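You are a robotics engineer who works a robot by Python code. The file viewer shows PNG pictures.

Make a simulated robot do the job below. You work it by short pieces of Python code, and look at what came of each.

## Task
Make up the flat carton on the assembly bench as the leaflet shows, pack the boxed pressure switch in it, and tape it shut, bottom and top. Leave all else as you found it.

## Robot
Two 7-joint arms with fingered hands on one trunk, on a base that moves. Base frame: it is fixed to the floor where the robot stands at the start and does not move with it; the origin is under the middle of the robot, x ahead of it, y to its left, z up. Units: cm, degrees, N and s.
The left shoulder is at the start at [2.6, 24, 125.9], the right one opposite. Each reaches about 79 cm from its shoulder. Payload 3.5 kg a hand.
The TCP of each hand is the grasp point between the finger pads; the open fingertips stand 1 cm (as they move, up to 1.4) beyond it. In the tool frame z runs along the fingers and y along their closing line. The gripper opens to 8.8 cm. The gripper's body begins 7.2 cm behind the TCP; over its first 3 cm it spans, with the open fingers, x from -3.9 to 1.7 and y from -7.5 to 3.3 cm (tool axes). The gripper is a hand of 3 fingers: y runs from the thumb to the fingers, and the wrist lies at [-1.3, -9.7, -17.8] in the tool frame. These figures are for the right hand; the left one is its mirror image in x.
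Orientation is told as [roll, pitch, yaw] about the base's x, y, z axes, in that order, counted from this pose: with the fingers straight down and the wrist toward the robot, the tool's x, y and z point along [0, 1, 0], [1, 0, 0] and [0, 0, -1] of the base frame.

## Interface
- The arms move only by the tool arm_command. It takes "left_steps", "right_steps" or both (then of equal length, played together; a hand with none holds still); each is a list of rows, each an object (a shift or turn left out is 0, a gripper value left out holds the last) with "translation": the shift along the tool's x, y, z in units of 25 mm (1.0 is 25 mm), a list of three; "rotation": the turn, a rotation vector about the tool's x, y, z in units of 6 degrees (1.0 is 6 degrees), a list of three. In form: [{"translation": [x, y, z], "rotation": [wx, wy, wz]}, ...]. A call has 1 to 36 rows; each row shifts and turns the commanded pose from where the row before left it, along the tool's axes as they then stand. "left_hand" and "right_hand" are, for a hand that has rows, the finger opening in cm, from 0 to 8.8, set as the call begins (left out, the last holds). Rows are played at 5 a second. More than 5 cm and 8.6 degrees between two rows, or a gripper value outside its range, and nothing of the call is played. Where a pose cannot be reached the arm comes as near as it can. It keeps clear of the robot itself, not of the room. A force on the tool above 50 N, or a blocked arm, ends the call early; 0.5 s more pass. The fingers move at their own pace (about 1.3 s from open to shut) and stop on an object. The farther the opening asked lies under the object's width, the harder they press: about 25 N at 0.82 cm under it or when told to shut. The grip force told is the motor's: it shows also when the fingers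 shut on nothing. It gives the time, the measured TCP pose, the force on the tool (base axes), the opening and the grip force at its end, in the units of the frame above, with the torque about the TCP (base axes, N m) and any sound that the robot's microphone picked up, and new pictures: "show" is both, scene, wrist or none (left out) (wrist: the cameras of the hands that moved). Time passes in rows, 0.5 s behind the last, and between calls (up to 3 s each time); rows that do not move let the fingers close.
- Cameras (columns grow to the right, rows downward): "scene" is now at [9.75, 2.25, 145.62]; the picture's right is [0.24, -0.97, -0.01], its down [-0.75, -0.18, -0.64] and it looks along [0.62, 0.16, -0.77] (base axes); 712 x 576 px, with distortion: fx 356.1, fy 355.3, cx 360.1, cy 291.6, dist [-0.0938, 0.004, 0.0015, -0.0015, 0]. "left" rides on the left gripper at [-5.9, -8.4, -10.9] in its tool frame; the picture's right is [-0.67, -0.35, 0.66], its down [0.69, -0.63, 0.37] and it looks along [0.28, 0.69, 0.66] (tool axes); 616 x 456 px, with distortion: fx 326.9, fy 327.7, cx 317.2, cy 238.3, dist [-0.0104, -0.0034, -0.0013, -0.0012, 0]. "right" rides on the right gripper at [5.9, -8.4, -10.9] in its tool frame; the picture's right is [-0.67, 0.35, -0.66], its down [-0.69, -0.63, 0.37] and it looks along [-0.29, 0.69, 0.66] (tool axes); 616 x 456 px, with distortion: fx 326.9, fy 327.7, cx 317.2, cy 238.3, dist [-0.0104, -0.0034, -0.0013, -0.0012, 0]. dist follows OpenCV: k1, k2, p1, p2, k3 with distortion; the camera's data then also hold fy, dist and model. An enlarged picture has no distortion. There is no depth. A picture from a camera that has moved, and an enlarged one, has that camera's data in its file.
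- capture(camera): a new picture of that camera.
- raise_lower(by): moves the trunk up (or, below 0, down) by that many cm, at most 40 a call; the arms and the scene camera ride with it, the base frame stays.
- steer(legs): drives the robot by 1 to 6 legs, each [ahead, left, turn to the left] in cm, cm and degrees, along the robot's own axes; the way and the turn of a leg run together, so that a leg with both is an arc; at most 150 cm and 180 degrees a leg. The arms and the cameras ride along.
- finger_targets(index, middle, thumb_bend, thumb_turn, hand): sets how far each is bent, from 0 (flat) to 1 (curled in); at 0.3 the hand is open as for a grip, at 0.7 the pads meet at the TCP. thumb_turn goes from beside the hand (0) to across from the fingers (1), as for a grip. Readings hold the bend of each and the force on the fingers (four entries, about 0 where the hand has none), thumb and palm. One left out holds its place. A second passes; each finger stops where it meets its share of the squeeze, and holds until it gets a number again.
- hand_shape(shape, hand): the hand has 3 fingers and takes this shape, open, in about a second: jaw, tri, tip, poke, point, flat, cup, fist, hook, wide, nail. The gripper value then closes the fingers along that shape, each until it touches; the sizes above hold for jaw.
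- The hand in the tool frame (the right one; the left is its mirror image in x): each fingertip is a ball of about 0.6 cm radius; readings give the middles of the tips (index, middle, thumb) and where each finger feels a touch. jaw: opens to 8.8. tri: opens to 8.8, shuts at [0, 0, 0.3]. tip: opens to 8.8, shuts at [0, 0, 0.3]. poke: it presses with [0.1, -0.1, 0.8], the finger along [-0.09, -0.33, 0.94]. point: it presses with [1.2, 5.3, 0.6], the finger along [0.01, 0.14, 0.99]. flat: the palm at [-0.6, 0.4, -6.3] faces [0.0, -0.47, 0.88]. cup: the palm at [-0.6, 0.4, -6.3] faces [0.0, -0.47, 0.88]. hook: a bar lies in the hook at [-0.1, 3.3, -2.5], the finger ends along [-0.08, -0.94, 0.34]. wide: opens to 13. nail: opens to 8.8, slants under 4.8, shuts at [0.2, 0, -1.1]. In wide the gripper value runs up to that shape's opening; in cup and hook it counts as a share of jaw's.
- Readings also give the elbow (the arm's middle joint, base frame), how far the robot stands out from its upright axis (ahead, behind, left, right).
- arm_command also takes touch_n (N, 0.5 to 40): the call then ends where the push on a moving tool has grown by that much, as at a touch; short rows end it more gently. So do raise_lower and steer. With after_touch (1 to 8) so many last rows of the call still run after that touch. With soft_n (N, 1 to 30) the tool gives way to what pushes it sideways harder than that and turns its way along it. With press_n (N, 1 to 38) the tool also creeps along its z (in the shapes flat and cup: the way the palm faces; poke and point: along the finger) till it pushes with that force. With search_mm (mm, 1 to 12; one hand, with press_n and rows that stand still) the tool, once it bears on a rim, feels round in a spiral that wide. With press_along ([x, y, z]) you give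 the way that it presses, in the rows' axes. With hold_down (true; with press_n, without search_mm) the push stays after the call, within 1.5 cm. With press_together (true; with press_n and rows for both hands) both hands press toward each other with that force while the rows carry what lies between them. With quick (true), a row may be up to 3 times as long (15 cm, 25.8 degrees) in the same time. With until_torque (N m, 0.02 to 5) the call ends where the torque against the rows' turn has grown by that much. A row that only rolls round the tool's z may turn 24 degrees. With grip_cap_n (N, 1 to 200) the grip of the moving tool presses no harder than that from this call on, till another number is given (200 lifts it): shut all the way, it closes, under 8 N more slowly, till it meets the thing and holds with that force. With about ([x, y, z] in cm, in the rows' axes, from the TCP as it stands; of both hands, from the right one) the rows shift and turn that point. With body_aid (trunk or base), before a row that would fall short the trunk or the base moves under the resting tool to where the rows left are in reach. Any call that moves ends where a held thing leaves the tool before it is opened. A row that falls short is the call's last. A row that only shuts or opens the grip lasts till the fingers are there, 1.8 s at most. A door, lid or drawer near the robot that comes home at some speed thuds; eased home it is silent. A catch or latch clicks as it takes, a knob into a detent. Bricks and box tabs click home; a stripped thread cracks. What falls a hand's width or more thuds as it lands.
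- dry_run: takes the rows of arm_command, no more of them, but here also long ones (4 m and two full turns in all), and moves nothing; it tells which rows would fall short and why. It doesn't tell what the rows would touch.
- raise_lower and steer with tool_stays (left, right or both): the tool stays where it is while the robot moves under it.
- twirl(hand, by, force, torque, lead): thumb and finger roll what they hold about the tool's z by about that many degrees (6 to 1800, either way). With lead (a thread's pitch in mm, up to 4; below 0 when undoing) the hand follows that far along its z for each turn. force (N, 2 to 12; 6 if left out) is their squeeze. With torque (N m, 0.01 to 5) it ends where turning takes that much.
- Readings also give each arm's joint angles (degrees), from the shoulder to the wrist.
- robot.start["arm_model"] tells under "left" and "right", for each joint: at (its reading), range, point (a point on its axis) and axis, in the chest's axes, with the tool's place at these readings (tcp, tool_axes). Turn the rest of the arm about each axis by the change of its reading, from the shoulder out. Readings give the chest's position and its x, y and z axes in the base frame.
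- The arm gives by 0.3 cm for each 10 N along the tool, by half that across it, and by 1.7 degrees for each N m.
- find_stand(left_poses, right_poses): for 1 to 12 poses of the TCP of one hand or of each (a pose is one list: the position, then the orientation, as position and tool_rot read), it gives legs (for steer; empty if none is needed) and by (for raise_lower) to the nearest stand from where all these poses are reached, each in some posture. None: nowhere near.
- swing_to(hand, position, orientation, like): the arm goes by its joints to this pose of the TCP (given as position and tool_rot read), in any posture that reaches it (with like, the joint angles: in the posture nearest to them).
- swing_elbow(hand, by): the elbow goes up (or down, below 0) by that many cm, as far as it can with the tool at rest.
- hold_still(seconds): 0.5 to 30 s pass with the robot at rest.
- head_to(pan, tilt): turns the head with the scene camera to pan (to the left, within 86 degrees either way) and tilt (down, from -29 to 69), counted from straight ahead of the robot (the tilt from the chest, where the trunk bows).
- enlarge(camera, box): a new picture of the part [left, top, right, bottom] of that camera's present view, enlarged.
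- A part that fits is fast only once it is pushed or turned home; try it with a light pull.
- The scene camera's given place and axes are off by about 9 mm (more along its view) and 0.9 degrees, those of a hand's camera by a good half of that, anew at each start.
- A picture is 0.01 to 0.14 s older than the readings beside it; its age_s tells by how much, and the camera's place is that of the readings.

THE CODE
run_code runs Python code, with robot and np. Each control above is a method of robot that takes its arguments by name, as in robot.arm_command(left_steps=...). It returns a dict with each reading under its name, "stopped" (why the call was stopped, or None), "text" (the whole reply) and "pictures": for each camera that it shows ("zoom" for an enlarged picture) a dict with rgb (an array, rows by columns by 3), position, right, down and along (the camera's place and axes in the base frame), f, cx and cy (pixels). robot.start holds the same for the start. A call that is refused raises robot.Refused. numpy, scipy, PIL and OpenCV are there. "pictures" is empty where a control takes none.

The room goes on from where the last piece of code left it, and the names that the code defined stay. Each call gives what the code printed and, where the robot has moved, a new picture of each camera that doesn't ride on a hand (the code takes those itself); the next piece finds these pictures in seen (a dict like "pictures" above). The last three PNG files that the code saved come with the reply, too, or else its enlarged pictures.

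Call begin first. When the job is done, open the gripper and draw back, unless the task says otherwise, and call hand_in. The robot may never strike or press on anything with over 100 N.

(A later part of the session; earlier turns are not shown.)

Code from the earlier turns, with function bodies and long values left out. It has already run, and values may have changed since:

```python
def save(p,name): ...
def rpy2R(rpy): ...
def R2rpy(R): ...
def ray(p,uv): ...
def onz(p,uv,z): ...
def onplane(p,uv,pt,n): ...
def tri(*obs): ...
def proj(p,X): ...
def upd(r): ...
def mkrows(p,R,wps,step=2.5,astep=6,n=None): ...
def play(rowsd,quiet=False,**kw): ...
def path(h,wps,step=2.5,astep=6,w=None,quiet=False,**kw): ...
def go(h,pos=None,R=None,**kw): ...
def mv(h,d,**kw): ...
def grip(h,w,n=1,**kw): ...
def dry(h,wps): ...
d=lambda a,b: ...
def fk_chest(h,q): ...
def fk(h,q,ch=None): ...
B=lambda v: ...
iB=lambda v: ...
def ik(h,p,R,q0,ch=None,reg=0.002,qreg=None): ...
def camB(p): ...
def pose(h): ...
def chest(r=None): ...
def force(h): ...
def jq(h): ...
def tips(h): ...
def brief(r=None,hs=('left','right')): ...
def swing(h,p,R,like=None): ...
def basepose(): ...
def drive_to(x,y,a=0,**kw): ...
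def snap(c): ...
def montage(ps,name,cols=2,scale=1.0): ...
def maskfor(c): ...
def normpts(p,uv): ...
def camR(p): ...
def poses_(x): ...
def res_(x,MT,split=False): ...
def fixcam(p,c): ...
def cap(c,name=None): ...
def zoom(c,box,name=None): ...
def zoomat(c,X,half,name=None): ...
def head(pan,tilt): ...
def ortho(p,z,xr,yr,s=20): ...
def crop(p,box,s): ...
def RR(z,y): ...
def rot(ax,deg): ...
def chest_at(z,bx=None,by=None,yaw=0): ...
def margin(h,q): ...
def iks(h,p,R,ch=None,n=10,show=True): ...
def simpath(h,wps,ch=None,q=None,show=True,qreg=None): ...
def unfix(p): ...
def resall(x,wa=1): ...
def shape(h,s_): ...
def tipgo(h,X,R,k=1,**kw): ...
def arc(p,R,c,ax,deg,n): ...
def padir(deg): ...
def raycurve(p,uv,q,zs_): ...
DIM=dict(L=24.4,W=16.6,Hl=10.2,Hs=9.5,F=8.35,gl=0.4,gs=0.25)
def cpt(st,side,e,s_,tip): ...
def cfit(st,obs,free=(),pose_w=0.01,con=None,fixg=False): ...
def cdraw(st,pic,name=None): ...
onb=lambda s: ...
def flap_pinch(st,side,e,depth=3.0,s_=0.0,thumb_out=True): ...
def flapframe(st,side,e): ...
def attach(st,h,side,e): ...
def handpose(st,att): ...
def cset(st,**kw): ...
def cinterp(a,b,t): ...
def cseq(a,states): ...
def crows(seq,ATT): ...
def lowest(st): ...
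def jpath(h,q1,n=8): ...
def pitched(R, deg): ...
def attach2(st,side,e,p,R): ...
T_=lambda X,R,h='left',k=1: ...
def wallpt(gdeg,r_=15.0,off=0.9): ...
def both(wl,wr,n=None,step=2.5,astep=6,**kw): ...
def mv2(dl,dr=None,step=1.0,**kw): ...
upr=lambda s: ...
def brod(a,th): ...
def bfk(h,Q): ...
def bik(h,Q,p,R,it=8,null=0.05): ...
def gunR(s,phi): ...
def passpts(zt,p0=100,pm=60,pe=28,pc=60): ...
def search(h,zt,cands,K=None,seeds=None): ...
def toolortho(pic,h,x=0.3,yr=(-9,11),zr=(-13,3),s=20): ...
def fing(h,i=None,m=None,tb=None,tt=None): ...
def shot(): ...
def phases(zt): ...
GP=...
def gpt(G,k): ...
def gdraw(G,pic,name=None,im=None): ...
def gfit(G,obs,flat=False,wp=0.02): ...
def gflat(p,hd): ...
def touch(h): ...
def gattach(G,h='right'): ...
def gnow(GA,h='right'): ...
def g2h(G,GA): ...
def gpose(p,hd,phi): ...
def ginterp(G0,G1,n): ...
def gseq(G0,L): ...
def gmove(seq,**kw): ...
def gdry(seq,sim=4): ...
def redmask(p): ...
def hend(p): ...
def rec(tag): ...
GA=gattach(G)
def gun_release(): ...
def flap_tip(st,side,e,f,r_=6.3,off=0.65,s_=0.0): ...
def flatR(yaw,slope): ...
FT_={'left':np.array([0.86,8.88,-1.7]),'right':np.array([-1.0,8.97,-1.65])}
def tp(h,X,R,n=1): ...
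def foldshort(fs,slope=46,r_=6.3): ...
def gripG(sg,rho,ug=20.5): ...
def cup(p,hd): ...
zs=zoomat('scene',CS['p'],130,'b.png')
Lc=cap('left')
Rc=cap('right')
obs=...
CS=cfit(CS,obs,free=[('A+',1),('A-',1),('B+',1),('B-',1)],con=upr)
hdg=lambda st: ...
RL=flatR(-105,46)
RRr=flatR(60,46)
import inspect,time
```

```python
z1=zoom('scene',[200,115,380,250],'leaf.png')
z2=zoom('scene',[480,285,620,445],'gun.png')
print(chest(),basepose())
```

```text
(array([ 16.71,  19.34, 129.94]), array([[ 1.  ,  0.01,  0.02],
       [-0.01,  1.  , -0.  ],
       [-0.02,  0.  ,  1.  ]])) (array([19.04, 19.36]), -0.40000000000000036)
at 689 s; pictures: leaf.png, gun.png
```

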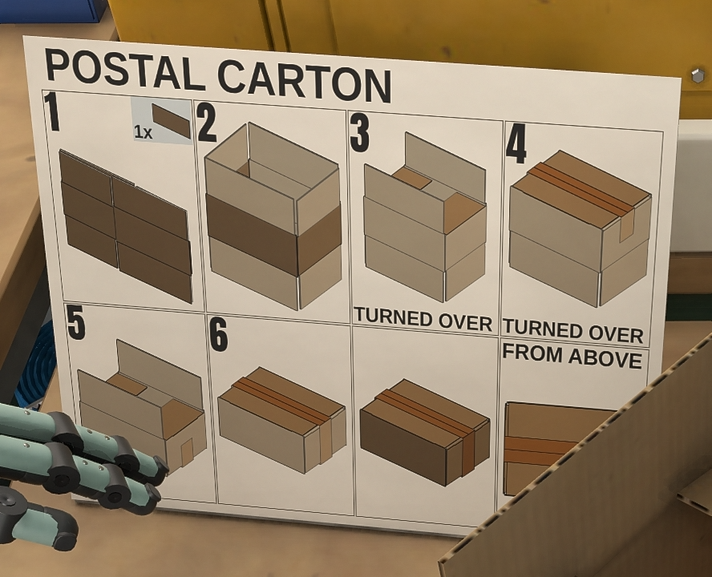

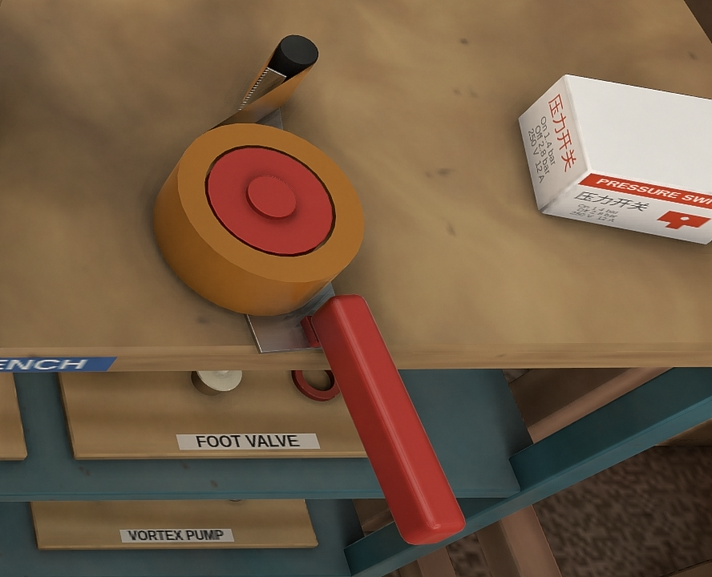

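```python
ch=chest()
for z in (130,122,116):
  c=chest_at(z,19.04,19.36)
  for yawL,sL in ((-105,0.0),(-95,0.2)):
    RL=flatR(yawL,46)
    wl=[tp('left',flap_tip(CS,'B-',1,f,s_=sL),RL) for f in (-25,0,45,90)]
    print(z,yawL,sL); simpath('left',wl,ch=c,q=jq('left'))
  RRr=flatR(60,46)
  wr=[tp('right',flap_tip(CS,'B+',1,f),RRr) for f in (-25,0,45,90)]
  print(' right'); simpath('right',wr,ch=c,q=jq('right'))
```

```text
130 -105 0.0
   [ 79.81  31.69 105.6 ] [  84.   12.  -40.   11.  108. -106.  -60.] err 0.74 m 9 elb [ 53.  39. 129.]
   [ 78.17  29.67 106.47] [  79.   14.  -36.   26.  106. -112.  -48.] err 0.0 m 24 elb [ 53.  41. 127.]
   [ 75.25  26.06 105.08] [  71.   14.  -35.   44.  105. -114.  -35.] err 0.0 m 37 elb [ 52.  42. 123.]
   [ 73.78  24.28 100.82] [  66.   11.  -34.   46.   98. -110.  -36.] err 0.0 m 34 elb [ 51.  41. 120.]
130 -95 0.2
   [ 76.34  33.35 105.61] [  66.   21.  -28.   49.  103. -118.  -29.] err 0.0 m 44 elb [ 51.  47. 121.]
   [ 74.71  31.33 106.47] [  65.   21.  -28.   57.  105. -121.  -21.] err 0.0 m 43 elb [ 51.  47. 120.]
   [ 71.78  27.72 105.09] [  61.   19.  -30.   66.  103. -120.  -13.] err 0.0 m 42 elb [ 50.  46. 118.]
   [ 70.32  25.94 100.83] [  56.   16.  -31.   67.   96. -116.  -16.] err 0.0 m 39 elb [ 48.  45. 115.]
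 right
   [ 58.48  -3.31 105.68] [ 55.  71. -57. 117. 106. -80.  19.] err 0.0 m 27 elb [ 40. -29. 128.]
   [ 60.12  -1.29 106.55] [ 56.  65. -53. 114. 107. -87.  22.] err 0.0 m 30 elb [ 42. -28. 126.]
   [ 63.03   2.33 105.16] [ 56.  54. -52. 105. 104. -91.  24.] err 0.0 m 39 elb [ 44. -24. 123.]
   [ 64.47   4.13 100.89] [ 52.  46. -50.  99.  97. -92.  21.] err 0.0 m 45 elb [ 45. -21. 119.]
122 -105 0.0
   [ 79.81  31.69 105.6 ] [  85.   19.  -27.   31.  110. -127.  -37.] err 0.0 m 29 elb [ 55.  42. 121.]
   [ 78.17  29.67 106.47] [  82.   19.  -26.   42.  113. -131.  -26.] err 0.0 m 33 elb [ 54.  43. 119.]
   [ 75.25  26.06 105.08] [  77.   18.  -29.   55.  115. -131.  -16.] err 0.0 m 33 elb [ 54.  43. 116.]
   [ 73.78  24.28 100.82] [  71.   15.  -29.   59.  108. -127.  -17.] err 0.0 m 37 elb [ 53.  43. 113.]
122 -95 0.2
   [ 76.34  33.35 105.61] [  74.   28.  -30.   59.  118. -129.  -13.] err 0.0 m 35 elb [ 53.  49. 116.]
   [ 74.71  31.33 106.47] [  73.   28.  -31.   65.  120. -130.   -7.] err 0.0 m 34 elb [ 53.  49. 116.]
   [ 71.78  27.72 105.09] [  70.   26.  -33.   74.  119. -128.    0.] err 0.0 m 36 elb [ 53.  48. 114.]
   [ 70.32  25.94 100.83] [  65.   23.  -33.   77.  112. -125.   -1.] err 0.0 m 39 elb [ 52.  47. 111.]
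 right
   [ 58.48  -3.31 105.68] [ 66.  78. -53. 122. 120. -88.  24.] err 0.0 m 22 elb [ 40. -30. 124.]
   [ 60.12  -1.29 106.55] [ 67.  71. -49. 118. 121. -94.  29.] err 0.0 m 26 elb [ 43. -28. 122.]
   [ 63.03   2.33 105.16] [ 67.  60. -49. 111. 117. -99.  32.] err 0.0 m 33 elb [ 46. -25. 120.]
   [ 64.47   4.13 100.89] [  61.   53.  -47.  106.  109. -100.   31.] err 0.0 m 38 elb [ 47. -23. 115.]
116 -105 0.0
   [ 79.81  31.69 105.6 ] [  90.   24.  -28.   41.  123. -139.  -21.] err 0.0 m 25 elb [ 56.  44. 116.]
   [ 78.17  29.67 106.47] [  89.   24.  -29.   49.  128. -140.  -13.] err 0.0 m 24 elb [ 56.  44. 116.]
   [ 75.25  26.06 105.08] [  85.   24.  -31.   60.  128. -138.   -5.] err 0.0 m 26 elb [ 56.  45. 113.]
   [ 73.78  24.28 100.82] [  79.   21.  -31.   66.  122. -134.   -5.] err 0.0 m 30 elb [ 55.  44. 110.]
116 -95 0.2
   [ 76.34  33.35 105.61] [  82.   34.  -32.   64.  130. -135.   -2.] err 0.0 m 29 elb [ 55.  50. 114.]
   [ 74.71  31.33 106.47] [  82.   34.  -33.   69.  132. -135.    3.] err 0.0 m 29 elb [ 55.  50. 114.]
   [ 71.78  27.72 105.09] [  80.   32.  -35.   78.  130. -132.    9.] err 0.0 m 32 elb [ 55.  49. 112.]
   [ 70.32  25.94 100.83] [  74.   29.  -35.   82.  123. -129.   10.] err 0.0 m 35 elb [ 54.  49. 109.]
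 right
   [ 58.48  -3.31 105.68] [ 72.  81. -44. 123. 132. -98.  31.] err 0.0 m 21 elb [ 42. -30. 120.]
   [ 60.12  -1.29 106.55] [  74.   74.  -42.  119.  132. -104.   36.] err 0.0 m 25 elb [ 44. -28. 118.]
   [ 63.03   2.33 105.16] [  75.   63.  -43.  113.  127. -108.   39.] err 0.0 m 31 elb [ 48. -25. 116.]
   [ 64.47   4.13 100.89] [  69.   56.  -42.  110.  119. -109.   39.] err 0.0 m 34 elb [ 49. -23. 112.]
at 689 s; pictures: none, as the robot has not moved
```

```python
RL=flatR(-95,46); RRr=flatR(60,46)
def lf(fs,sL=0.15,sR=0.15,r_=6.3,**kw):
    r=both([tp('left',flap_tip(CS,'B-',1,f,r_,s_=sL),RL) for f in fs],[tp('right',flap_tip(CS,'B+',1,f,r_,s_=sR),RRr) for f in fs],quiet=True,**kw); upd(robot.hold_still(seconds=1)); brief()
a=tp('left',flap_tip(CS,'B-',1,-30,s_=0.15),RL); b=tp('right',flap_tip(CS,'B+',1,-30,s_=0.15),RRr)
print(a[0],b[0]); print(tips('left'),tips('right'))
both([(a[0]+[-3,4,5],RL),(a[0],RL)],[(b[0]+[0,0,3],RRr),(b[0],RRr)],step=2,astep=5)
print(tips('left'),tips('right'))
```

```text
[ 77.11  33.33 105.3 ] [ 56.76  -2.52 105.39]
[[ 65.33  38.2  113.01]
 [ 67.35  38.46 112.7 ]
 [ 61.62  39.73 115.31]] [[ 61.48  -0.96 112.18]
 [ 63.53  -1.63 111.45]
 [ 57.42  -1.65 114.9 ]]
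t=692.0 stopped=None
 left: p=[ 77.08  33.33 105.29] rpy=[ -0.3  18.  -94.8] F=[-0.7  0.4  0.5] M=[-0.   -0.01  0.  ] w=8.07 g=0.1 ff=[0.0, 0.1, 0.0, 0.1, 0.0, 0.1] j=[  68   22  -31   45  104 -115  -31] elb=[ 51.  46. 123.]
 right: p=[ 56.94  -2.69 105.43] rpy=[ 0.2 17.9 60.2] F=[ 0.2  0.2 -0.6] M=[ 0.03 -0.02  0.  ] w=8.04 g=0.1 ff=[0.0, 0.0, 0.0, 0.0, 0.1, 0.0] j=[ 66  74 -72 120 104 -70  19] elb=[ 39. -29. 131.]
[[ 75.4   25.16 104.61]
 [ 77.22  24.31 104.12]
 [ 73.2   27.93 107.57]] [[ 60.21   5.09 104.9 ]
 [ 62.15   4.66 104.32]
 [ 56.89   4.03 107.74]]
at 692 s; pictures: scene
```

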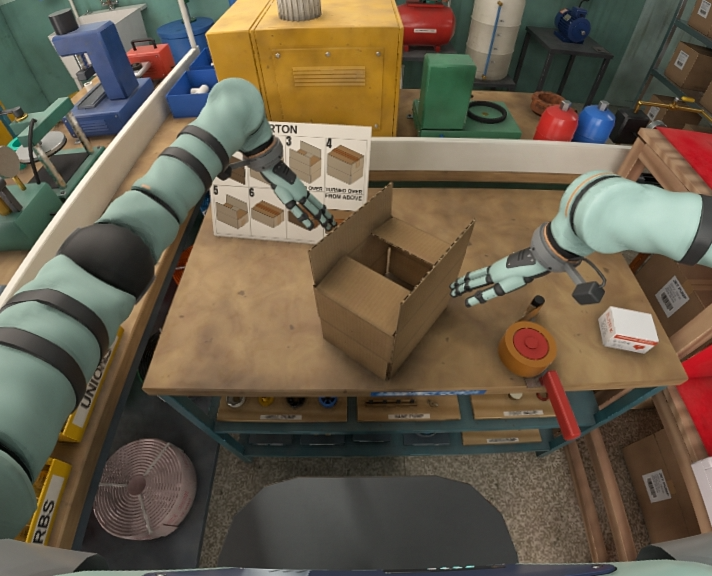

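```python
lf([-24,-18,-12,-6,0,4,8,12,16])
lf([20,24,28,32,36,40])
```

```text
t=695.3 stopped=None
 left: p=[ 74.22  29.99 106.42] rpy=[  0.4  17.9 -94. ] F=[5.7 7.9 1.4] M=[-0.06 -0.04  0.43] w=8.07 g=0.1 ff=[10.3, 0.7, 0.0, 0.0, 0.1, 0.0] j=[  65   23  -33   60  106 -117  -18] elb=[ 51.  47. 121.]
 right: p=[ 59.56   1.18 106.57] rpy=[-0.1 18.  60.1] F=[-6.7 -8.1  2.7] M=[ 0.15 -0.07  0.04] w=8.04 g=0.0 ff=[0.0, 10.6, 0.1, 0.0, 0.0, 0.0] j=[ 71  66 -72 115 106 -74  23] elb=[ 43. -27. 131.]
t=698.0 stopped=None
 left: p=[ 73.86  29.82 106.61] rpy=[  1.3  17.6 -89.7] F=[17.1 26.7  3.7] M=[-0.01 -0.13  1.27] w=8.07 g=0.1 ff=[25.1, 6.9, 0.0, 0.1, 0.0, 0.1] j=[  63   24  -33   64  105 -115  -14] elb=[ 50.  48. 120.]
 right: p=[ 60.52   1.39 106.56] rpy=[-1.2 16.1 59.2] F=[-16.4 -27.7   6.9] M=[-0.   -0.1  -0.35] w=8.04 g=0.1 ff=[4.6, 28.4, 0.0, 0.0, 0.1, 0.0] j=[ 70  66 -72 114 104 -72  23] elb=[ 43. -26. 131.]
  > stops so far: 1, the hardest at 52 N
at 698 s; hardest force stop 52 N; pictures: scene
```

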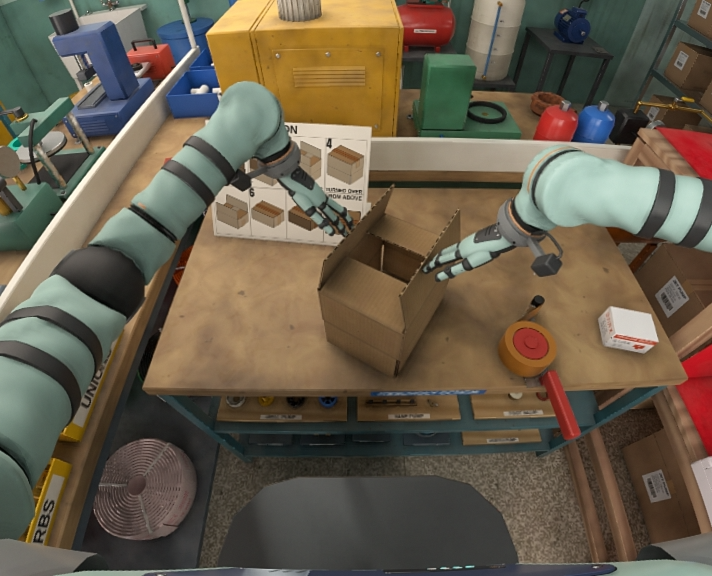

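```python
z0=zoom('scene',[290,170,490,390],'j0.png')
lf([14,8,0,-8,-16])
z1=zoom('scene',[290,170,490,390],'j1.png')
pl=cap('left','l.png'); pr=cap('right','r.png')
montage(['j0.png','j1.png'],'m.png') if False else None
```

```text
t=700.6 stopped=None
 left: p=[ 75.99  31.2  105.99] rpy=[ -0.5  17.4 -97.9] F=[-0.2  0.2  0.6] M=[-0.03 -0.    0.01] w=8.07 g=0.2 ff=[0.0, 0.0, 0.0, 0.0, 0.0, 0.0] j=[  68   21  -32   49  106 -117  -29] elb=[ 51.  46. 122.]
 right: p=[ 58.11  -0.74 106.16] rpy=[ 0.5 17.4 60.7] F=[-0.5  0.   0.6] M=[ 0.03 -0.02 -0.01] w=0.02 g=0.2 ff=[0.0, 0.0, 0.1, 0.1, 0.0, 0.0] j=[ 68  71 -72 118 106 -72  21] elb=[ 41. -28. 131.]
  > stops so far: 1, the hardest at 52 N
at 701 s; pictures: scene, j1.png, l.png, r.png
```

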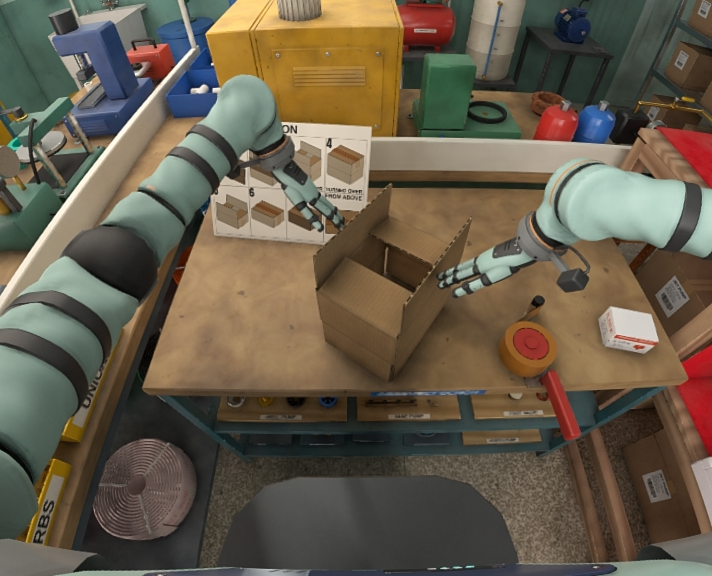

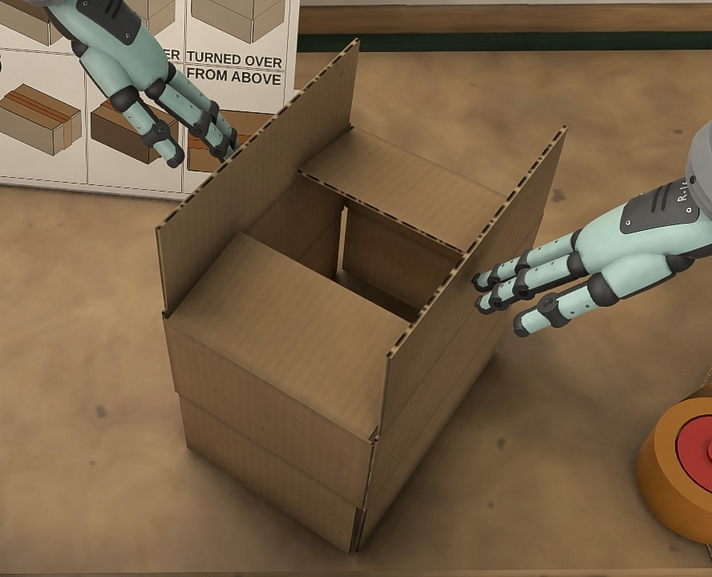

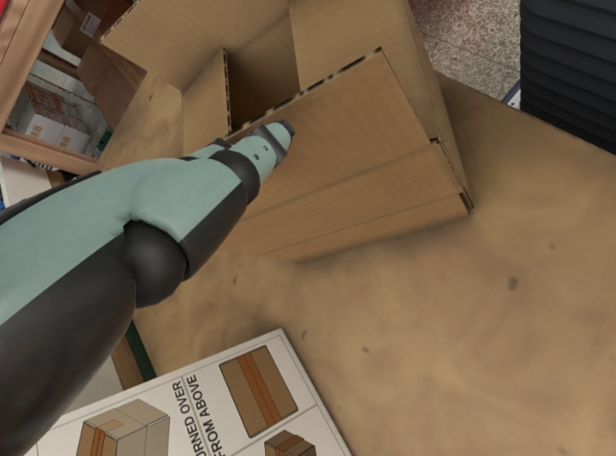

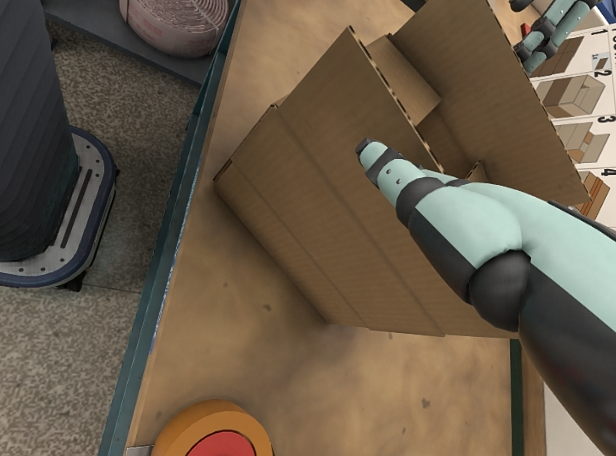

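View j0.png

```text
The path j0.png is not an absolute path, it should start with `/`. Maybe you meant /j0.png?
```

```python
save(z0['rgb'] if isinstance(z0,dict) else z0,'j0b.png')
print(tips('left'),tips('right'))
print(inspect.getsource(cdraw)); print(DIM)
```

```text
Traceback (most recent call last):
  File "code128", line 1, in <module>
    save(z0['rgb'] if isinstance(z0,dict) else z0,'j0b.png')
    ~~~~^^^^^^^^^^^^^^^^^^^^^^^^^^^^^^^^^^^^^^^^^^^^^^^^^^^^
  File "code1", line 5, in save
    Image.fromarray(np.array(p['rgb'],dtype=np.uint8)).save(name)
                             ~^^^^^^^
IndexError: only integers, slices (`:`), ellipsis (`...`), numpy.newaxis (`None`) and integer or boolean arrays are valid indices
at 701 s; pictures: none, as the robot has not moved
```

```python
save(z0,'j0b.png')
print(tips('left'),tips('right'))
print(DIM)
```

```text
[[ 73.99  22.65 105.87]
 [ 75.63  22.18 104.98]
 [ 71.85  25.92 108.4 ]] [[ 61.25   7.09 105.82]
 [ 63.51   6.81 105.22]
 [ 58.01   5.95 108.54]]
{'L': 24.4, 'W': 17.2, 'Hl': 10.2, 'Hs': 9.5, 'F': 8.4, 'gl': 0.4, 'gs': 0.25}
at 701 s; pictures: j0b.png
```

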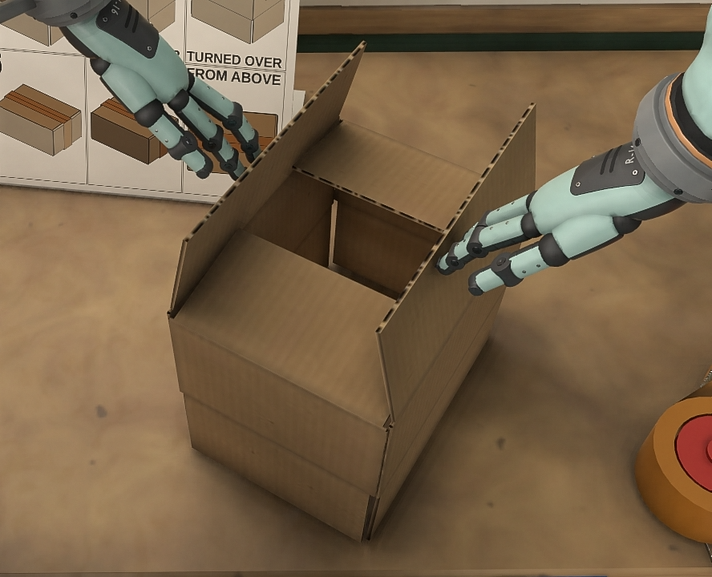

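```python
obs=[(z1,(157,228),('B-',1,1,1)),(z1,(359,39),('B-',1,-1,1)),(z1,(388,356),('B+',1,1,1)),(z1,(567,126),('B+',1,-1,1)),(z1,(165,318),('A+',1,-1,0)),(z1,(377,440),('A+',1,1,0)),(z1,(353,551),('A+',-1,1,1)),(z1,(188,449),('A+',-1,-1,1)),(z1,(243,234),('A+',1,-1,1)),(z1,(299,171),('A-',1,-1,1)),(z1,(352,127),('A-',1,-1,0))]
CS=cfit(CS,obs,free=[('A+',1),('A-',1),('B+',1),('B-',1)],con=upr); print(hdg(CS))
cdraw(CS,z1,'d.png')
hd=hdg(CS)
for sl in (60,70):
  RLs=flatR(hd-180,sl)
  wl=[tp('left',flap_tip(CS,'A+',1,80)+[0,0,14],RLs),tp('left',flap_tip(CS,'A+',1,122),RLs),tp('left',flap_tip(CS,'A-',1,80)+[0,0,3],RLs),tp('left',flap_tip(CS,'A-',1,122),RLs)]
  simpath('left',wl)
```

```text
p [71.06 13.3  93.66] axes [[-0.811, 0.586, 0.003], [-0.586, -0.811, 0.001], [0.003, -0.001, 1.0]] skew -0.2 {('A+', 1): np.float64(81.5), ('A-', 1): np.float64(79.7), ('B+', 1): np.float64(2.6), ('B-', 1): np.float64(0.2)} res [0.09 0.05 0.07 0.07 0.07 0.15 0.13 0.33 0.3  0.07 0.12]
144.14871344364673
   [ 58.8   21.13 117.42] [  84.   33.  -58.   96.  128. -124.   86.] err 0.0 m 36 elb [ 53.  48. 131.]
   [58.46 21.37 98.9 ] [  55.   21.  -54.   92.   95. -120.   74.] err 0.0 m 44 elb [ 48.  47. 115.]
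   [ 68.68  13.94 106.39] [  74.    2.  -41.   50.   90. -119.   55.] err 0.0 m 25 elb [ 51.  35. 123.]
   [69.   13.71 98.87] [  70.   -4.  -39.   39.   75. -106.   42.] err 0.0 m 19 elb [ 49.  33. 120.]
   [ 59.36  20.72 118.84] [  91.   29.  -64.   83.  141. -129.   84.] err 0.0 m 23 elb [ 53.  45. 134.]
   [ 59.02  20.96 100.32] [  62.   18.  -57.   81.  108. -127.   76.] err 0.0 m 37 elb [ 50.  44. 118.]
   [ 69.24  13.53 107.81] [  92.   -9.  -44.   11.   96. -114.   38.] err 0.54 m 9 elb [ 49.  27. 130.]
   [ 69.56  13.3  100.28] [  86.  -10.  -63.   11.  105. -100.   32.] err 1.72 m 9 elb [ 48.  27. 126.]
at 701 s; pictures: d.png
```

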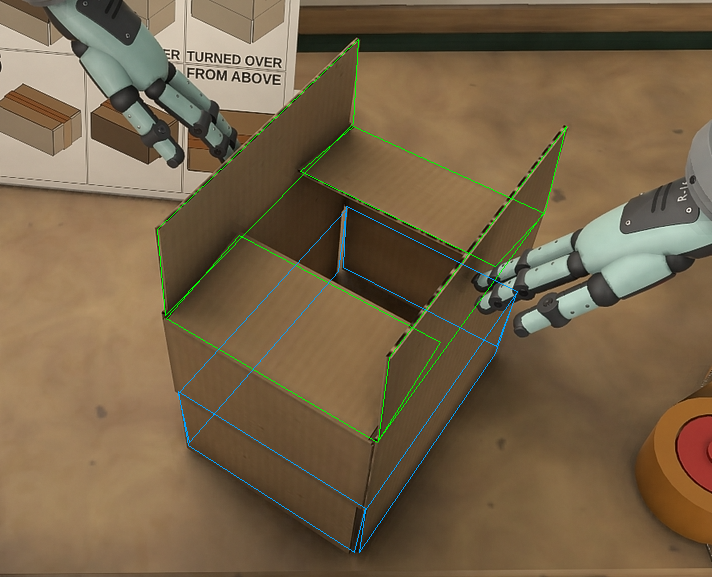

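```python
RLs=flatR(hd-180,60)
pL,RLc=pose('left'); pR,RRc=pose('right')
both([(pL+[1,2,0],RLc),(pL+[0,2,10],RLc),tp('left',flap_tip(CS,'A+',1,80)+[0,0,13],RLs)[:2]],[(pR+[-2,-3,0],RRr)],quiet=True)
path('left',[tp('left',flap_tip(CS,'A+',1,70),RLs)[:2]],step=2)
def pushs(side,fs,r_=6.0):
    path('left',[tp('left',flap_tip(CS,side,1,f,r_),RLs) for f in fs],quiet=True); upd(robot.hold_still(seconds=1)); brief(hs=('left',))
pushs('A+',[76,82,88,94,100,106,112])
z=zoom('scene',[290,170,490,390],'j1.png')
```

```text
t=706.9 stopped=None
 left: p=[ 58.66  21.35 104.52] rpy=[  0.1  31.8 -36.2] F=[-0.9  0.5  0.4] M=[-0.03 -0.01  0.  ] w=0.0 g=0.1 ff=[0.0, 0.0, 0.0, 0.0, 0.0, 0.0] j=[  69   29  -64   96  107 -112   77] elb=[ 51.  49. 123.]
  > stops so far: 1, the hardest at 52 N
t=709.8 stopped=None
 left: p=[ 58.47  21.15 100.14] rpy=[  0.1  31.5 -35.5] F=[0.3 0.  3. ] M=[-0.07 -0.19  0.03] w=0.0 g=0.0 ff=[0.0, 2.4, 0.0, 0.0, 0.0, 0.0] j=[  64   26  -64   94   99 -109   75] elb=[ 50.  49. 120.]
  > stops so far: 1, the hardest at 52 N
at 710 s; pictures: scene, j1.png
```

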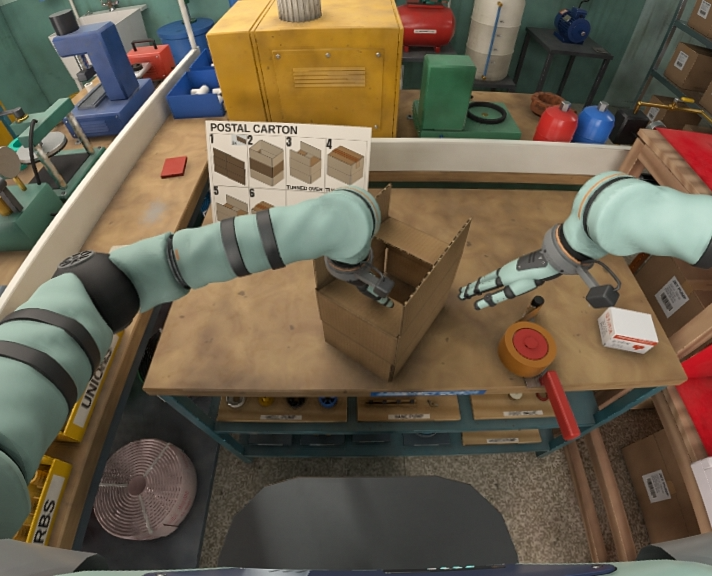

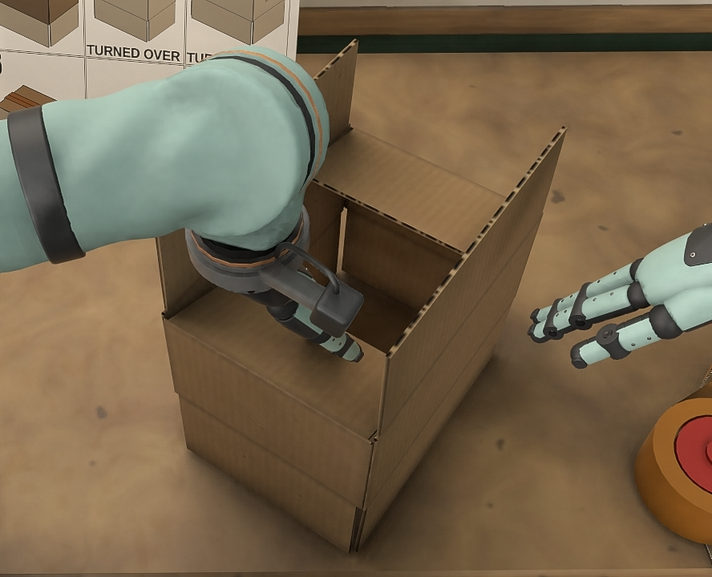

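```python
pushs('A+',[116,120,124]); upd(robot.hold_still(seconds=2))
path('left',[tp('left',flap_tip(CS,'A+',1,f,6.0),RLs) for f in (115,105,95,85,72,60)]+[tp('left',flap_tip(CS,'A-',1,60,6.0),RLs)[:2]],step=2)
pushs('A-',[68,76,82,88,94,100,106,112])
z=zoom('scene',[290,170,490,390],'j1.png')
```

```text
t=711.7 stopped=None
 left: p=[58.1  21.6  99.01] rpy=[ -0.4  32.  -36.4] F=[-0.5  0.3  2.6] M=[-0.11 -0.21  0.05] w=0.0 g=0.1 ff=[0.0, 2.6, 0.1, 0.1, 0.0, 0.1] j=[  62   27  -65   94   98 -108   73] elb=[ 50.  49. 119.]
  > stops so far: 1, the hardest at 52 N
t=717.4 stopped=None
 left: p=[ 69.85  13.27 104.99] rpy=[  0.3  32.4 -35.5] F=[0.1 0.2 0.8] M=[0.   0.   0.01] w=0.0 g=0.0 ff=[0.1, 0.0, 0.0, 0.0, 0.0, 0.1] j=[  82    3  -58   42  100 -105   48] elb=[ 51.  34. 126.]
  > stops so far: 1, the hardest at 52 N
t=720.3 stopped=None
 left: p=[ 68.85  13.76 100.24] rpy=[  0.   31.6 -36.2] F=[-0.2  0.5  2.7] M=[-0.16 -0.26  0.02] w=0.0 g=0.1 ff=[0.0, 3.2, 0.0, 0.0, 0.0, 0.0] j=[ 76   4 -60  44  95 -99  46] elb=[ 51.  35. 123.]
  > stops so far: 1, the hardest at 52 N
at 720 s; pictures: scene, j1.png
```

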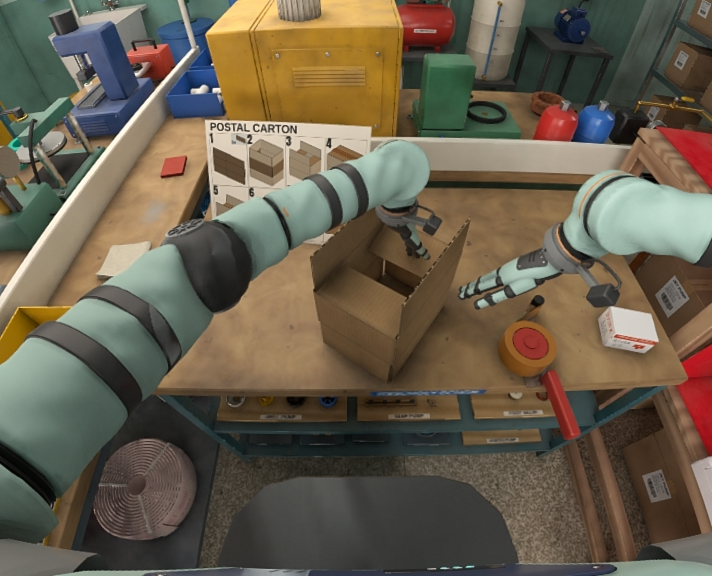

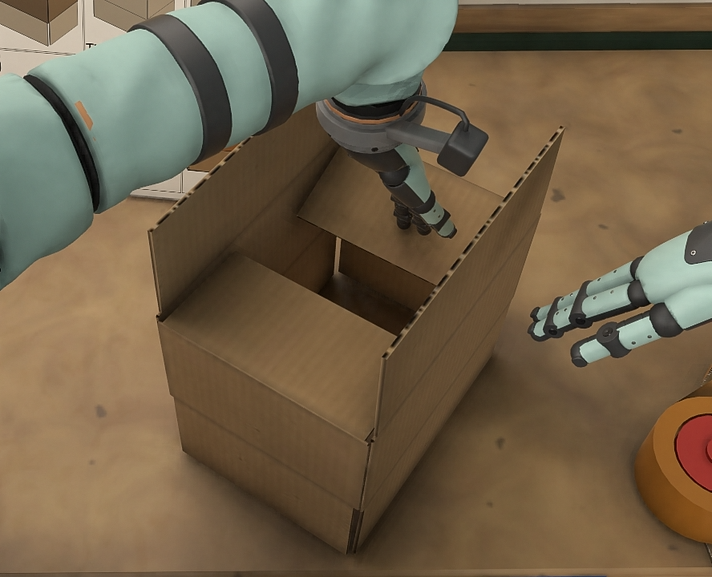

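```python
pushs('A-',[116,120,124]); upd(robot.hold_still(seconds=2))
path('left',[tp('left',flap_tip(CS,'A-',1,f,6.0),RLs) for f in (115,105,95,85)]+[(tp('left',flap_tip(CS,'A-',1,85,6.0),RLs)[0]+[-4,3,13],RLs)],step=2,quiet=True)
RL=flatR(-95,46)
a=tp('left',flap_tip(CS,'B-',1,-30,s_=0.15),RL)
path('left',[(a[0]+[-2,2,11],RL),(a[0],RL)],step=2.5)
z=zoom('scene',[290,170,490,390],'j1.png')
```

```text
t=722.2 stopped=None
 left: p=[69.43 13.43 98.54] rpy=[  0.   31.8 -35.6] F=[-1.6  1.   3.2] M=[-0.16 -0.21  0.  ] w=0.0 g=0.1 ff=[0.0, 3.7, 0.0, 0.0, 0.0, 0.0] j=[ 76   0 -60  37  93 -96  42] elb=[ 50.  33. 123.]
  > stops so far: 1, the hardest at 52 N
t=730.5 stopped=None
 left: p=[ 76.85  33.27 104.87] rpy=[ -0.2  17.9 -95.3] F=[-0.2  0.2 -0.4] M=[0.01 0.01 0.01] w=0.0 g=0.1 ff=[0.1, 0.0, 0.1, 0.1, 0.0, 0.1] j=[  67   22  -30   47  103 -115  -31] elb=[ 51.  46. 122.]
  > stops so far: 1, the hardest at 52 N
at 730 s; pictures: scene, j1.png
```

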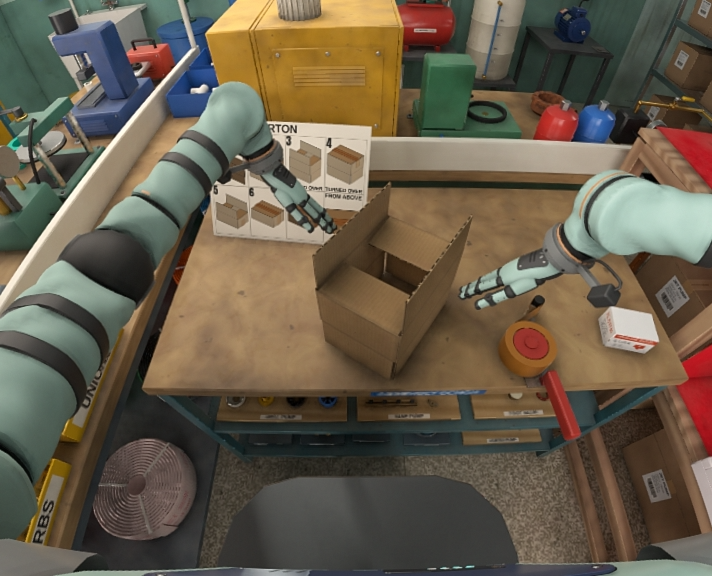

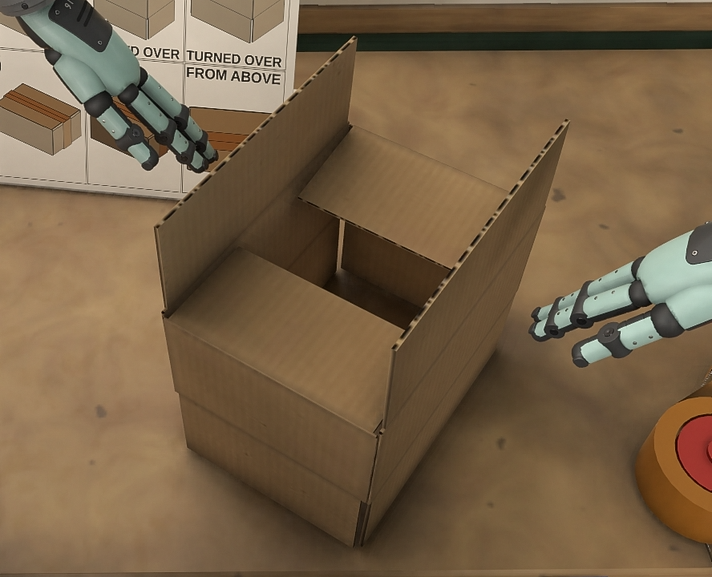

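```python
obs=[(z,(156,227),('B-',1,1,1)),(z,(354,37),('B-',1,-1,1)),(z,(393,349),('B+',1,1,1)),(z,(568,119),('B+',1,-1,1)),(z,(165,316),('A+',1,-1,0)),(z,(380,433),('A+',1,1,0)),(z,(357,545),('A+',-1,1,1)),(z,(188,448),('A+',-1,-1,1)),(z,(241,247),('A+',1,-1,1)),(z,(299,198),('A-',1,-1,1)),(z,(351,126),('A-',1,-1,0))]
CS=cfit(CS,obs,free=[('A+',1),('A-',1),('B+',1),('B-',1)],con=upr); print(hdg(CS))
lf([-30,-24,-18,-12,-6,0,4,8,12,16])
if max(np.linalg.norm(force('left')),np.linalg.norm(force('right')))<9: lf([20,24])
```

```text
p [71.43 13.19 93.57] axes [[-0.815, 0.58, 0.002], [-0.58, -0.815, 0.001], [0.003, -0.0, 1.0]] skew -1.6 {('A+', 1): np.float64(92.8), ('A-', 1): np.float64(99.7), ('B+', 1): np.float64(2.4), ('B-', 1): np.float64(-0.8)} res [0.09 0.04 0.06 0.09 0.11 0.15 0.09 0.31 0.27 0.08 0.11]
144.55972453340436
t=734.0 stopped=None
 left: p=[ 74.13  29.67 106.06] rpy=[ -0.1  18.  -94.4] F=[ 2.   4.7 -0.3] M=[ 0.03 -0.05  0.13] w=8.06 g=0.1 ff=[5.2, 0.1, 0.1, 0.0, 0.0, 0.1] j=[  64   21  -30   60  105 -119  -18] elb=[ 50.  46. 120.]
 right: p=[ 60.24   0.53 106.23] rpy=[-0.1 18.2 60.3] F=[-2.2 -4.2  0.6] M=[-0.06 -0.03 -0.08] w=0.02 g=0.0 ff=[0.1, 5.3, 0.0, 0.0, 0.0, 0.1] j=[ 70  66 -72 113 106 -74  21] elb=[ 43. -26. 131.]
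  > stops so far: 1, the hardest at 52 N
t=736.0 stopped=None
 left: p=[ 73.36  28.88 105.75] rpy=[ -0.2  18.1 -95.3] F=[2.3 4.9 0.3] M=[-0.01 -0.03  0.18] w=8.05 g=0.0 ff=[2.4, 3.5, 0.1, 0.0, 0.1, 0.1] j=[  63   21  -31   61  105 -119  -17] elb=[ 51.  46. 120.]
 right: p=[ 61.04   1.41 105.9 ] rpy=[ 0.1 17.8 59.9] F=[-4.  -5.8 -0.2] M=[ 0.    0.01 -0.03] w=0.02 g=0.1 ff=[0.0, 6.0, 0.1, 0.1, 0.0, 0.0] j=[ 70  64 -72 111 106 -74  22] elb=[ 44. -26. 130.]
  > stops so far: 1, the hardest at 52 N
at 736 s; pictures: scene
```

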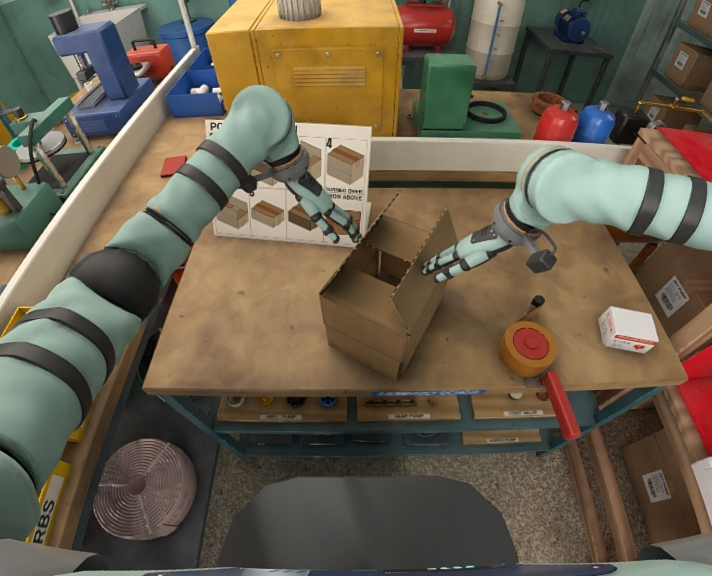

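```python
def fmax(): return max(np.linalg.norm(force('left')),np.linalg.norm(force('right')))
for fs in ([28,32,36,40],[45,50,55,60],[65,70,75,80],[83,86]):
    lf(fs)
    if fmax()>10: break
z=zoom('scene',[290,170,490,390],'j1.png')
```

```text
t=738.3 stopped=None
 left: p=[ 72.68  27.36 105.14] rpy=[  0.5  17.6 -94.6] F=[2.6 3.6 1.9] M=[-0.14 -0.01  0.25] w=8.07 g=0.0 ff=[0.1, 4.7, 0.0, 0.0, 0.0, 0.0] j=[  62   20  -32   64  103 -117  -16] elb=[ 50.  46. 119.]
 right: p=[ 61.9    2.71 105.27] rpy=[-0.2 17.6 60.1] F=[-0.7 -3.1  2.9] M=[ 0.25 -0.17 -0.07] w=0.02 g=0.1 ff=[0.0, 4.7, 0.0, 0.0, 0.1, 0.0] j=[ 70  61 -73 108 104 -74  22] elb=[ 44. -25. 130.]
  > stops so far: 1, the hardest at 52 N
t=740.6 stopped=None
 left: p=[ 71.72  26.08 103.57] rpy=[ -0.1  17.5 -95.3] F=[0.5 2.  4. ] M=[-0.35 -0.03  0.13] w=8.07 g=0.0 ff=[0.0, 4.7, 0.1, 0.1, 0.0, 0.0] j=[  60   18  -33   64  102 -116  -16] elb=[ 50.  46. 118.]
 right: p=[ 62.73   4.08 103.58] rpy=[ 0.1 17.9 60.1] F=[-2.  -2.4  2.3] M=[ 0.14 -0.1   0.07] w=0.02 g=0.1 ff=[0.1, 3.5, 0.0, 0.1, 0.0, 0.0] j=[ 70  57 -74 105 103 -73  22] elb=[ 46. -23. 128.]
  > stops so far: 1, the hardest at 52 N
t=742.9 stopped=None
 left: p=[ 70.97  25.46 101.82] rpy=[  0.   17.8 -94.9] F=[1.2 1.9 4.7] M=[-0.34 -0.02  0.23] w=8.07 g=0.1 ff=[0.0, 4.5, 0.0, 0.0, 0.1, 0.0] j=[  58   17  -34   65   98 -113  -16] elb=[ 49.  46. 117.]
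 right: p=[ 63.17   4.79 101.62] rpy=[ 0.1 17.9 60.2] F=[-1.9 -1.3  2.5] M=[ 0.15 -0.12  0.02] w=0.02 g=0.1 ff=[0.0, 3.2, 0.0, 0.0, 0.1, 0.0] j=[ 68  54 -74 102 100 -72  21] elb=[ 46. -22. 127.]
  > stops so far: 1, the hardest at 52 N
t=744.8 stopped=None
 left: p=[ 71.05  25.26 100.75] rpy=[  0.   17.9 -95.4] F=[-0.8 -1.3  4.6] M=[-0.47 -0.05 -0.02] w=8.07 g=0.2 ff=[0.1, 4.7, 0.0, 0.0, 0.0, 0.0] j=[  58   16  -34   64   97 -112  -18] elb=[ 49.  45. 117.]
 right: p=[ 63.63   4.84 101.04] rpy=[-0.4 17.9 59.8] F=[-1.1  2.9  2.9] M=[ 0.3  -0.19  0.21] w=0.02 g=0.1 ff=[0.0, 3.7, 0.0, 0.1, 0.1, 0.0] j=[ 68  53 -74 101  99 -71  21] elb=[ 46. -22. 127.]
  > stops so far: 1, the hardest at 52 N
at 745 s; pictures: scene, j1.png
```

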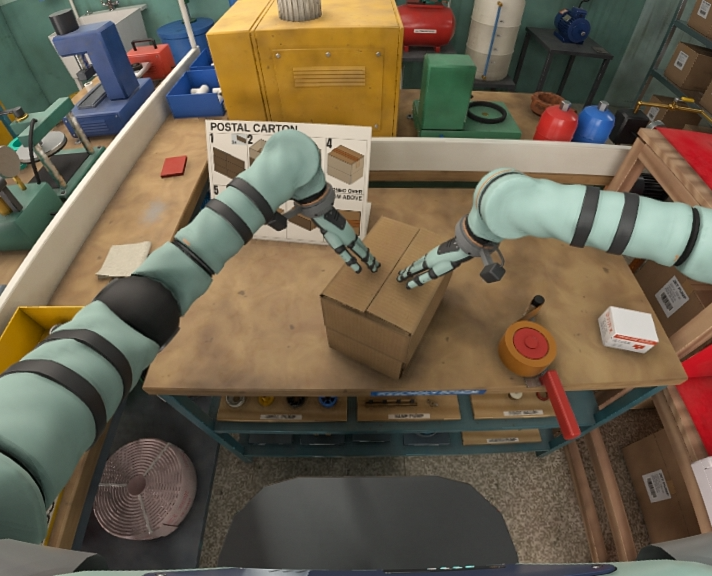

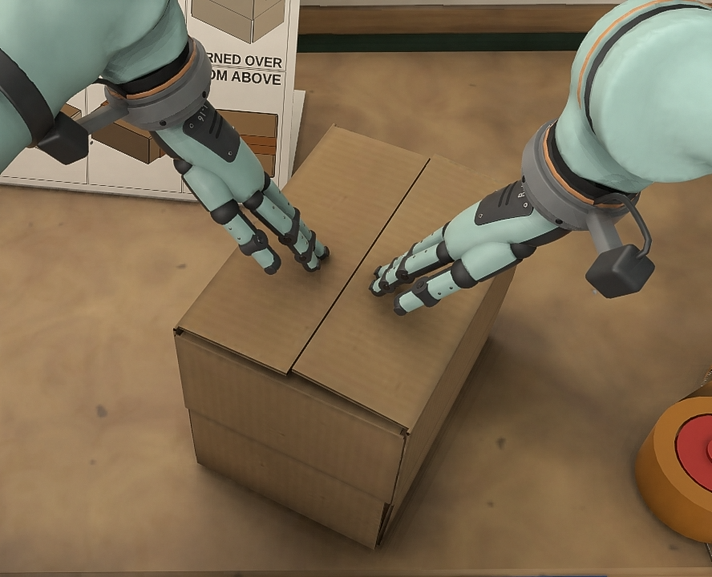

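```python
for k in range(4):
    mv2([0,0,-0.35],[0,0,-0.35],1.0) if False else both([(pose('left')[0]+[0,0,-0.4],pose('left')[1],2)],[(pose('right')[0]+[0,0,-0.4],pose('right')[1],2)],quiet=True)
    upd(robot.hold_still(seconds=1)); print(tips('left')[1],tips('right')[1],force('left'),force('right'))
    if fmax()>7.5: break
z=zoom('scene',[290,170,490,390],'j1.png')
```

```text
[71.07 15.98 99.46] [68.8  12.19 99.57] [0.02 0.61 3.7 ] [0.67 0.27 3.9 ]
[71.07 16.07 99.31] [68.77 12.13 99.23] [ 0.39 -0.59  9.2 ] [ 1.19 -0.65  5.  ]
at 749 s; pictures: scene, j1.png
```

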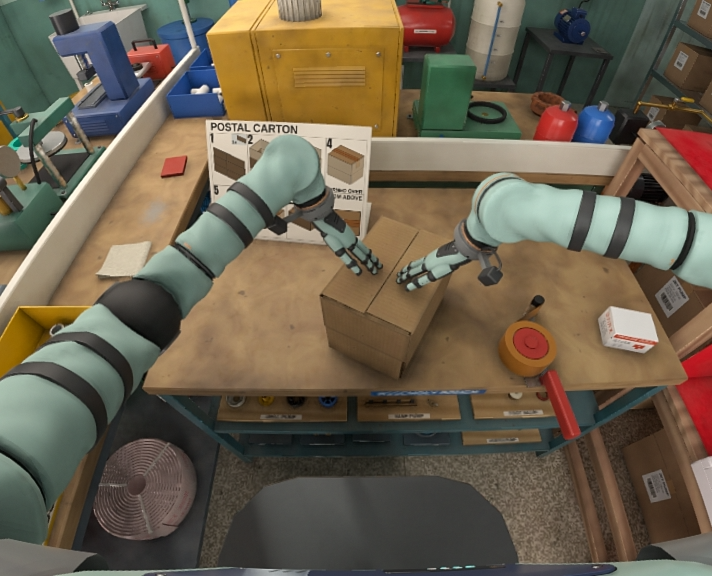

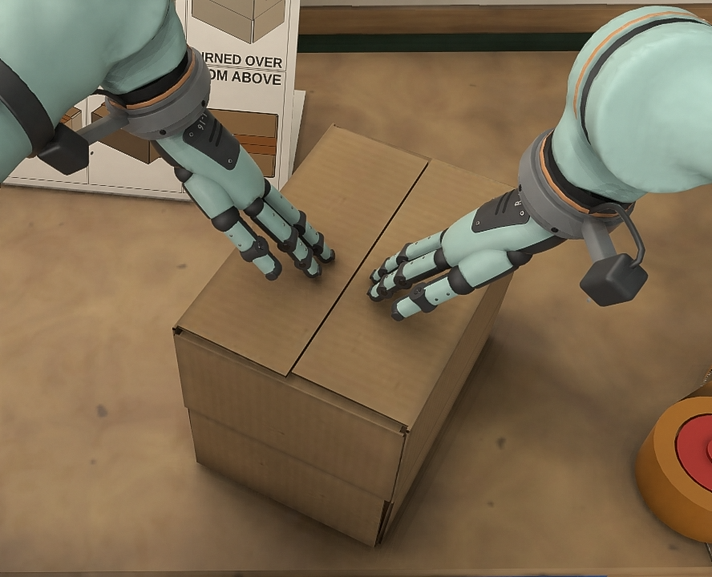

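```python
CS=cset(CS,f={('B+',1):90,('B-',1):90})
obs=[(z,(176,329),('B-',1,1,0)),(z,(334,124),('B-',1,-1,0)),(z,(406,431),('B+',1,1,0)),(z,(286,376),('B-',1,1,1)),(z,(292,372),('B+',1,1,1)),(z,(428,160),('B-',1,-1,1)),(z,(378,546),('A+',-1,1,1)),(z,(197,462),('A+',-1,-1,1))]
CS=cfit(CS,obs,con=upr); print(hdg(CS)); cdraw(CS,z,'d.png')
upd(robot.hold_still(seconds=12)); brief()
lf([85,80,75,70,65,60,55,50,45])
both([(pose('left')[0]+[0,2,7],RL)],[(pose('right')[0]+[-1,-3,7],RRr)],quiet=True)
z=zoom('scene',[290,170,490,390],'j1.png')
```

```text
p [71.24 13.11 93.65] axes [[-0.869, 0.495, 0.002], [-0.495, -0.869, 0.001], [0.002, 0.0, 1.0]] skew -1.6 {} res [0.16 0.12 0.08 0.08 0.15 0.1  0.03 0.21]
150.3373926743878
t=760.8 stopped=None
 left: p=[ 71.02  25.1  100.18] rpy=[  0.1  16.8 -95.4] F=[ 0.9 -1.8 11.2] M=[-1.03 -0.01  0.04] w=0.0 g=0.1 ff=[0.0, 10.6, 0.0, 0.0, 0.0, 0.0] j=[  57   16  -34   64   96 -111  -20] elb=[ 49.  45. 116.]
 right: p=[ 63.43   4.85 100.29] rpy=[-0.1 17.5 59.4] F=[2.  1.7 5.5] M=[ 0.42 -0.28 -0.07] w=0.02 g=0.0 ff=[0.0, 5.6, 0.0, 0.1, 0.1, 0.0] j=[ 67  53 -74 101  98 -70  21] elb=[ 46. -22. 126.]
  > stops so far: 1, the hardest at 52 N
t=764.1 stopped=None
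 left: p=[ 71.84  27.32 104.36] rpy=[ -0.2  20.3 -94.9] F=[0.6 0.4 0. ] M=[-0.01  0.    0.02] w=0.0 g=0.0 ff=[0.0, 0.1, 0.1, 0.0, 0.0, 0.0] j=[  61   20  -34   66  103 -118  -13] elb=[ 50.  46. 119.]
 right: p=[ 62.16   2.57 104.72] rpy=[ 0.2 19.1 60.4] F=[-1.1 -0.4  0.3] M=[ 0.02 -0.01 -0.02] w=0.02 g=0.1 ff=[0.0, 0.0, 0.0, 0.1, 0.1, 0.1] j=[ 71  60 -74 107 106 -75  21] elb=[ 45. -24. 129.]
  > stops so far: 1, the hardest at 52 N
at 765 s; pictures: scene, d.png, j1.png
```

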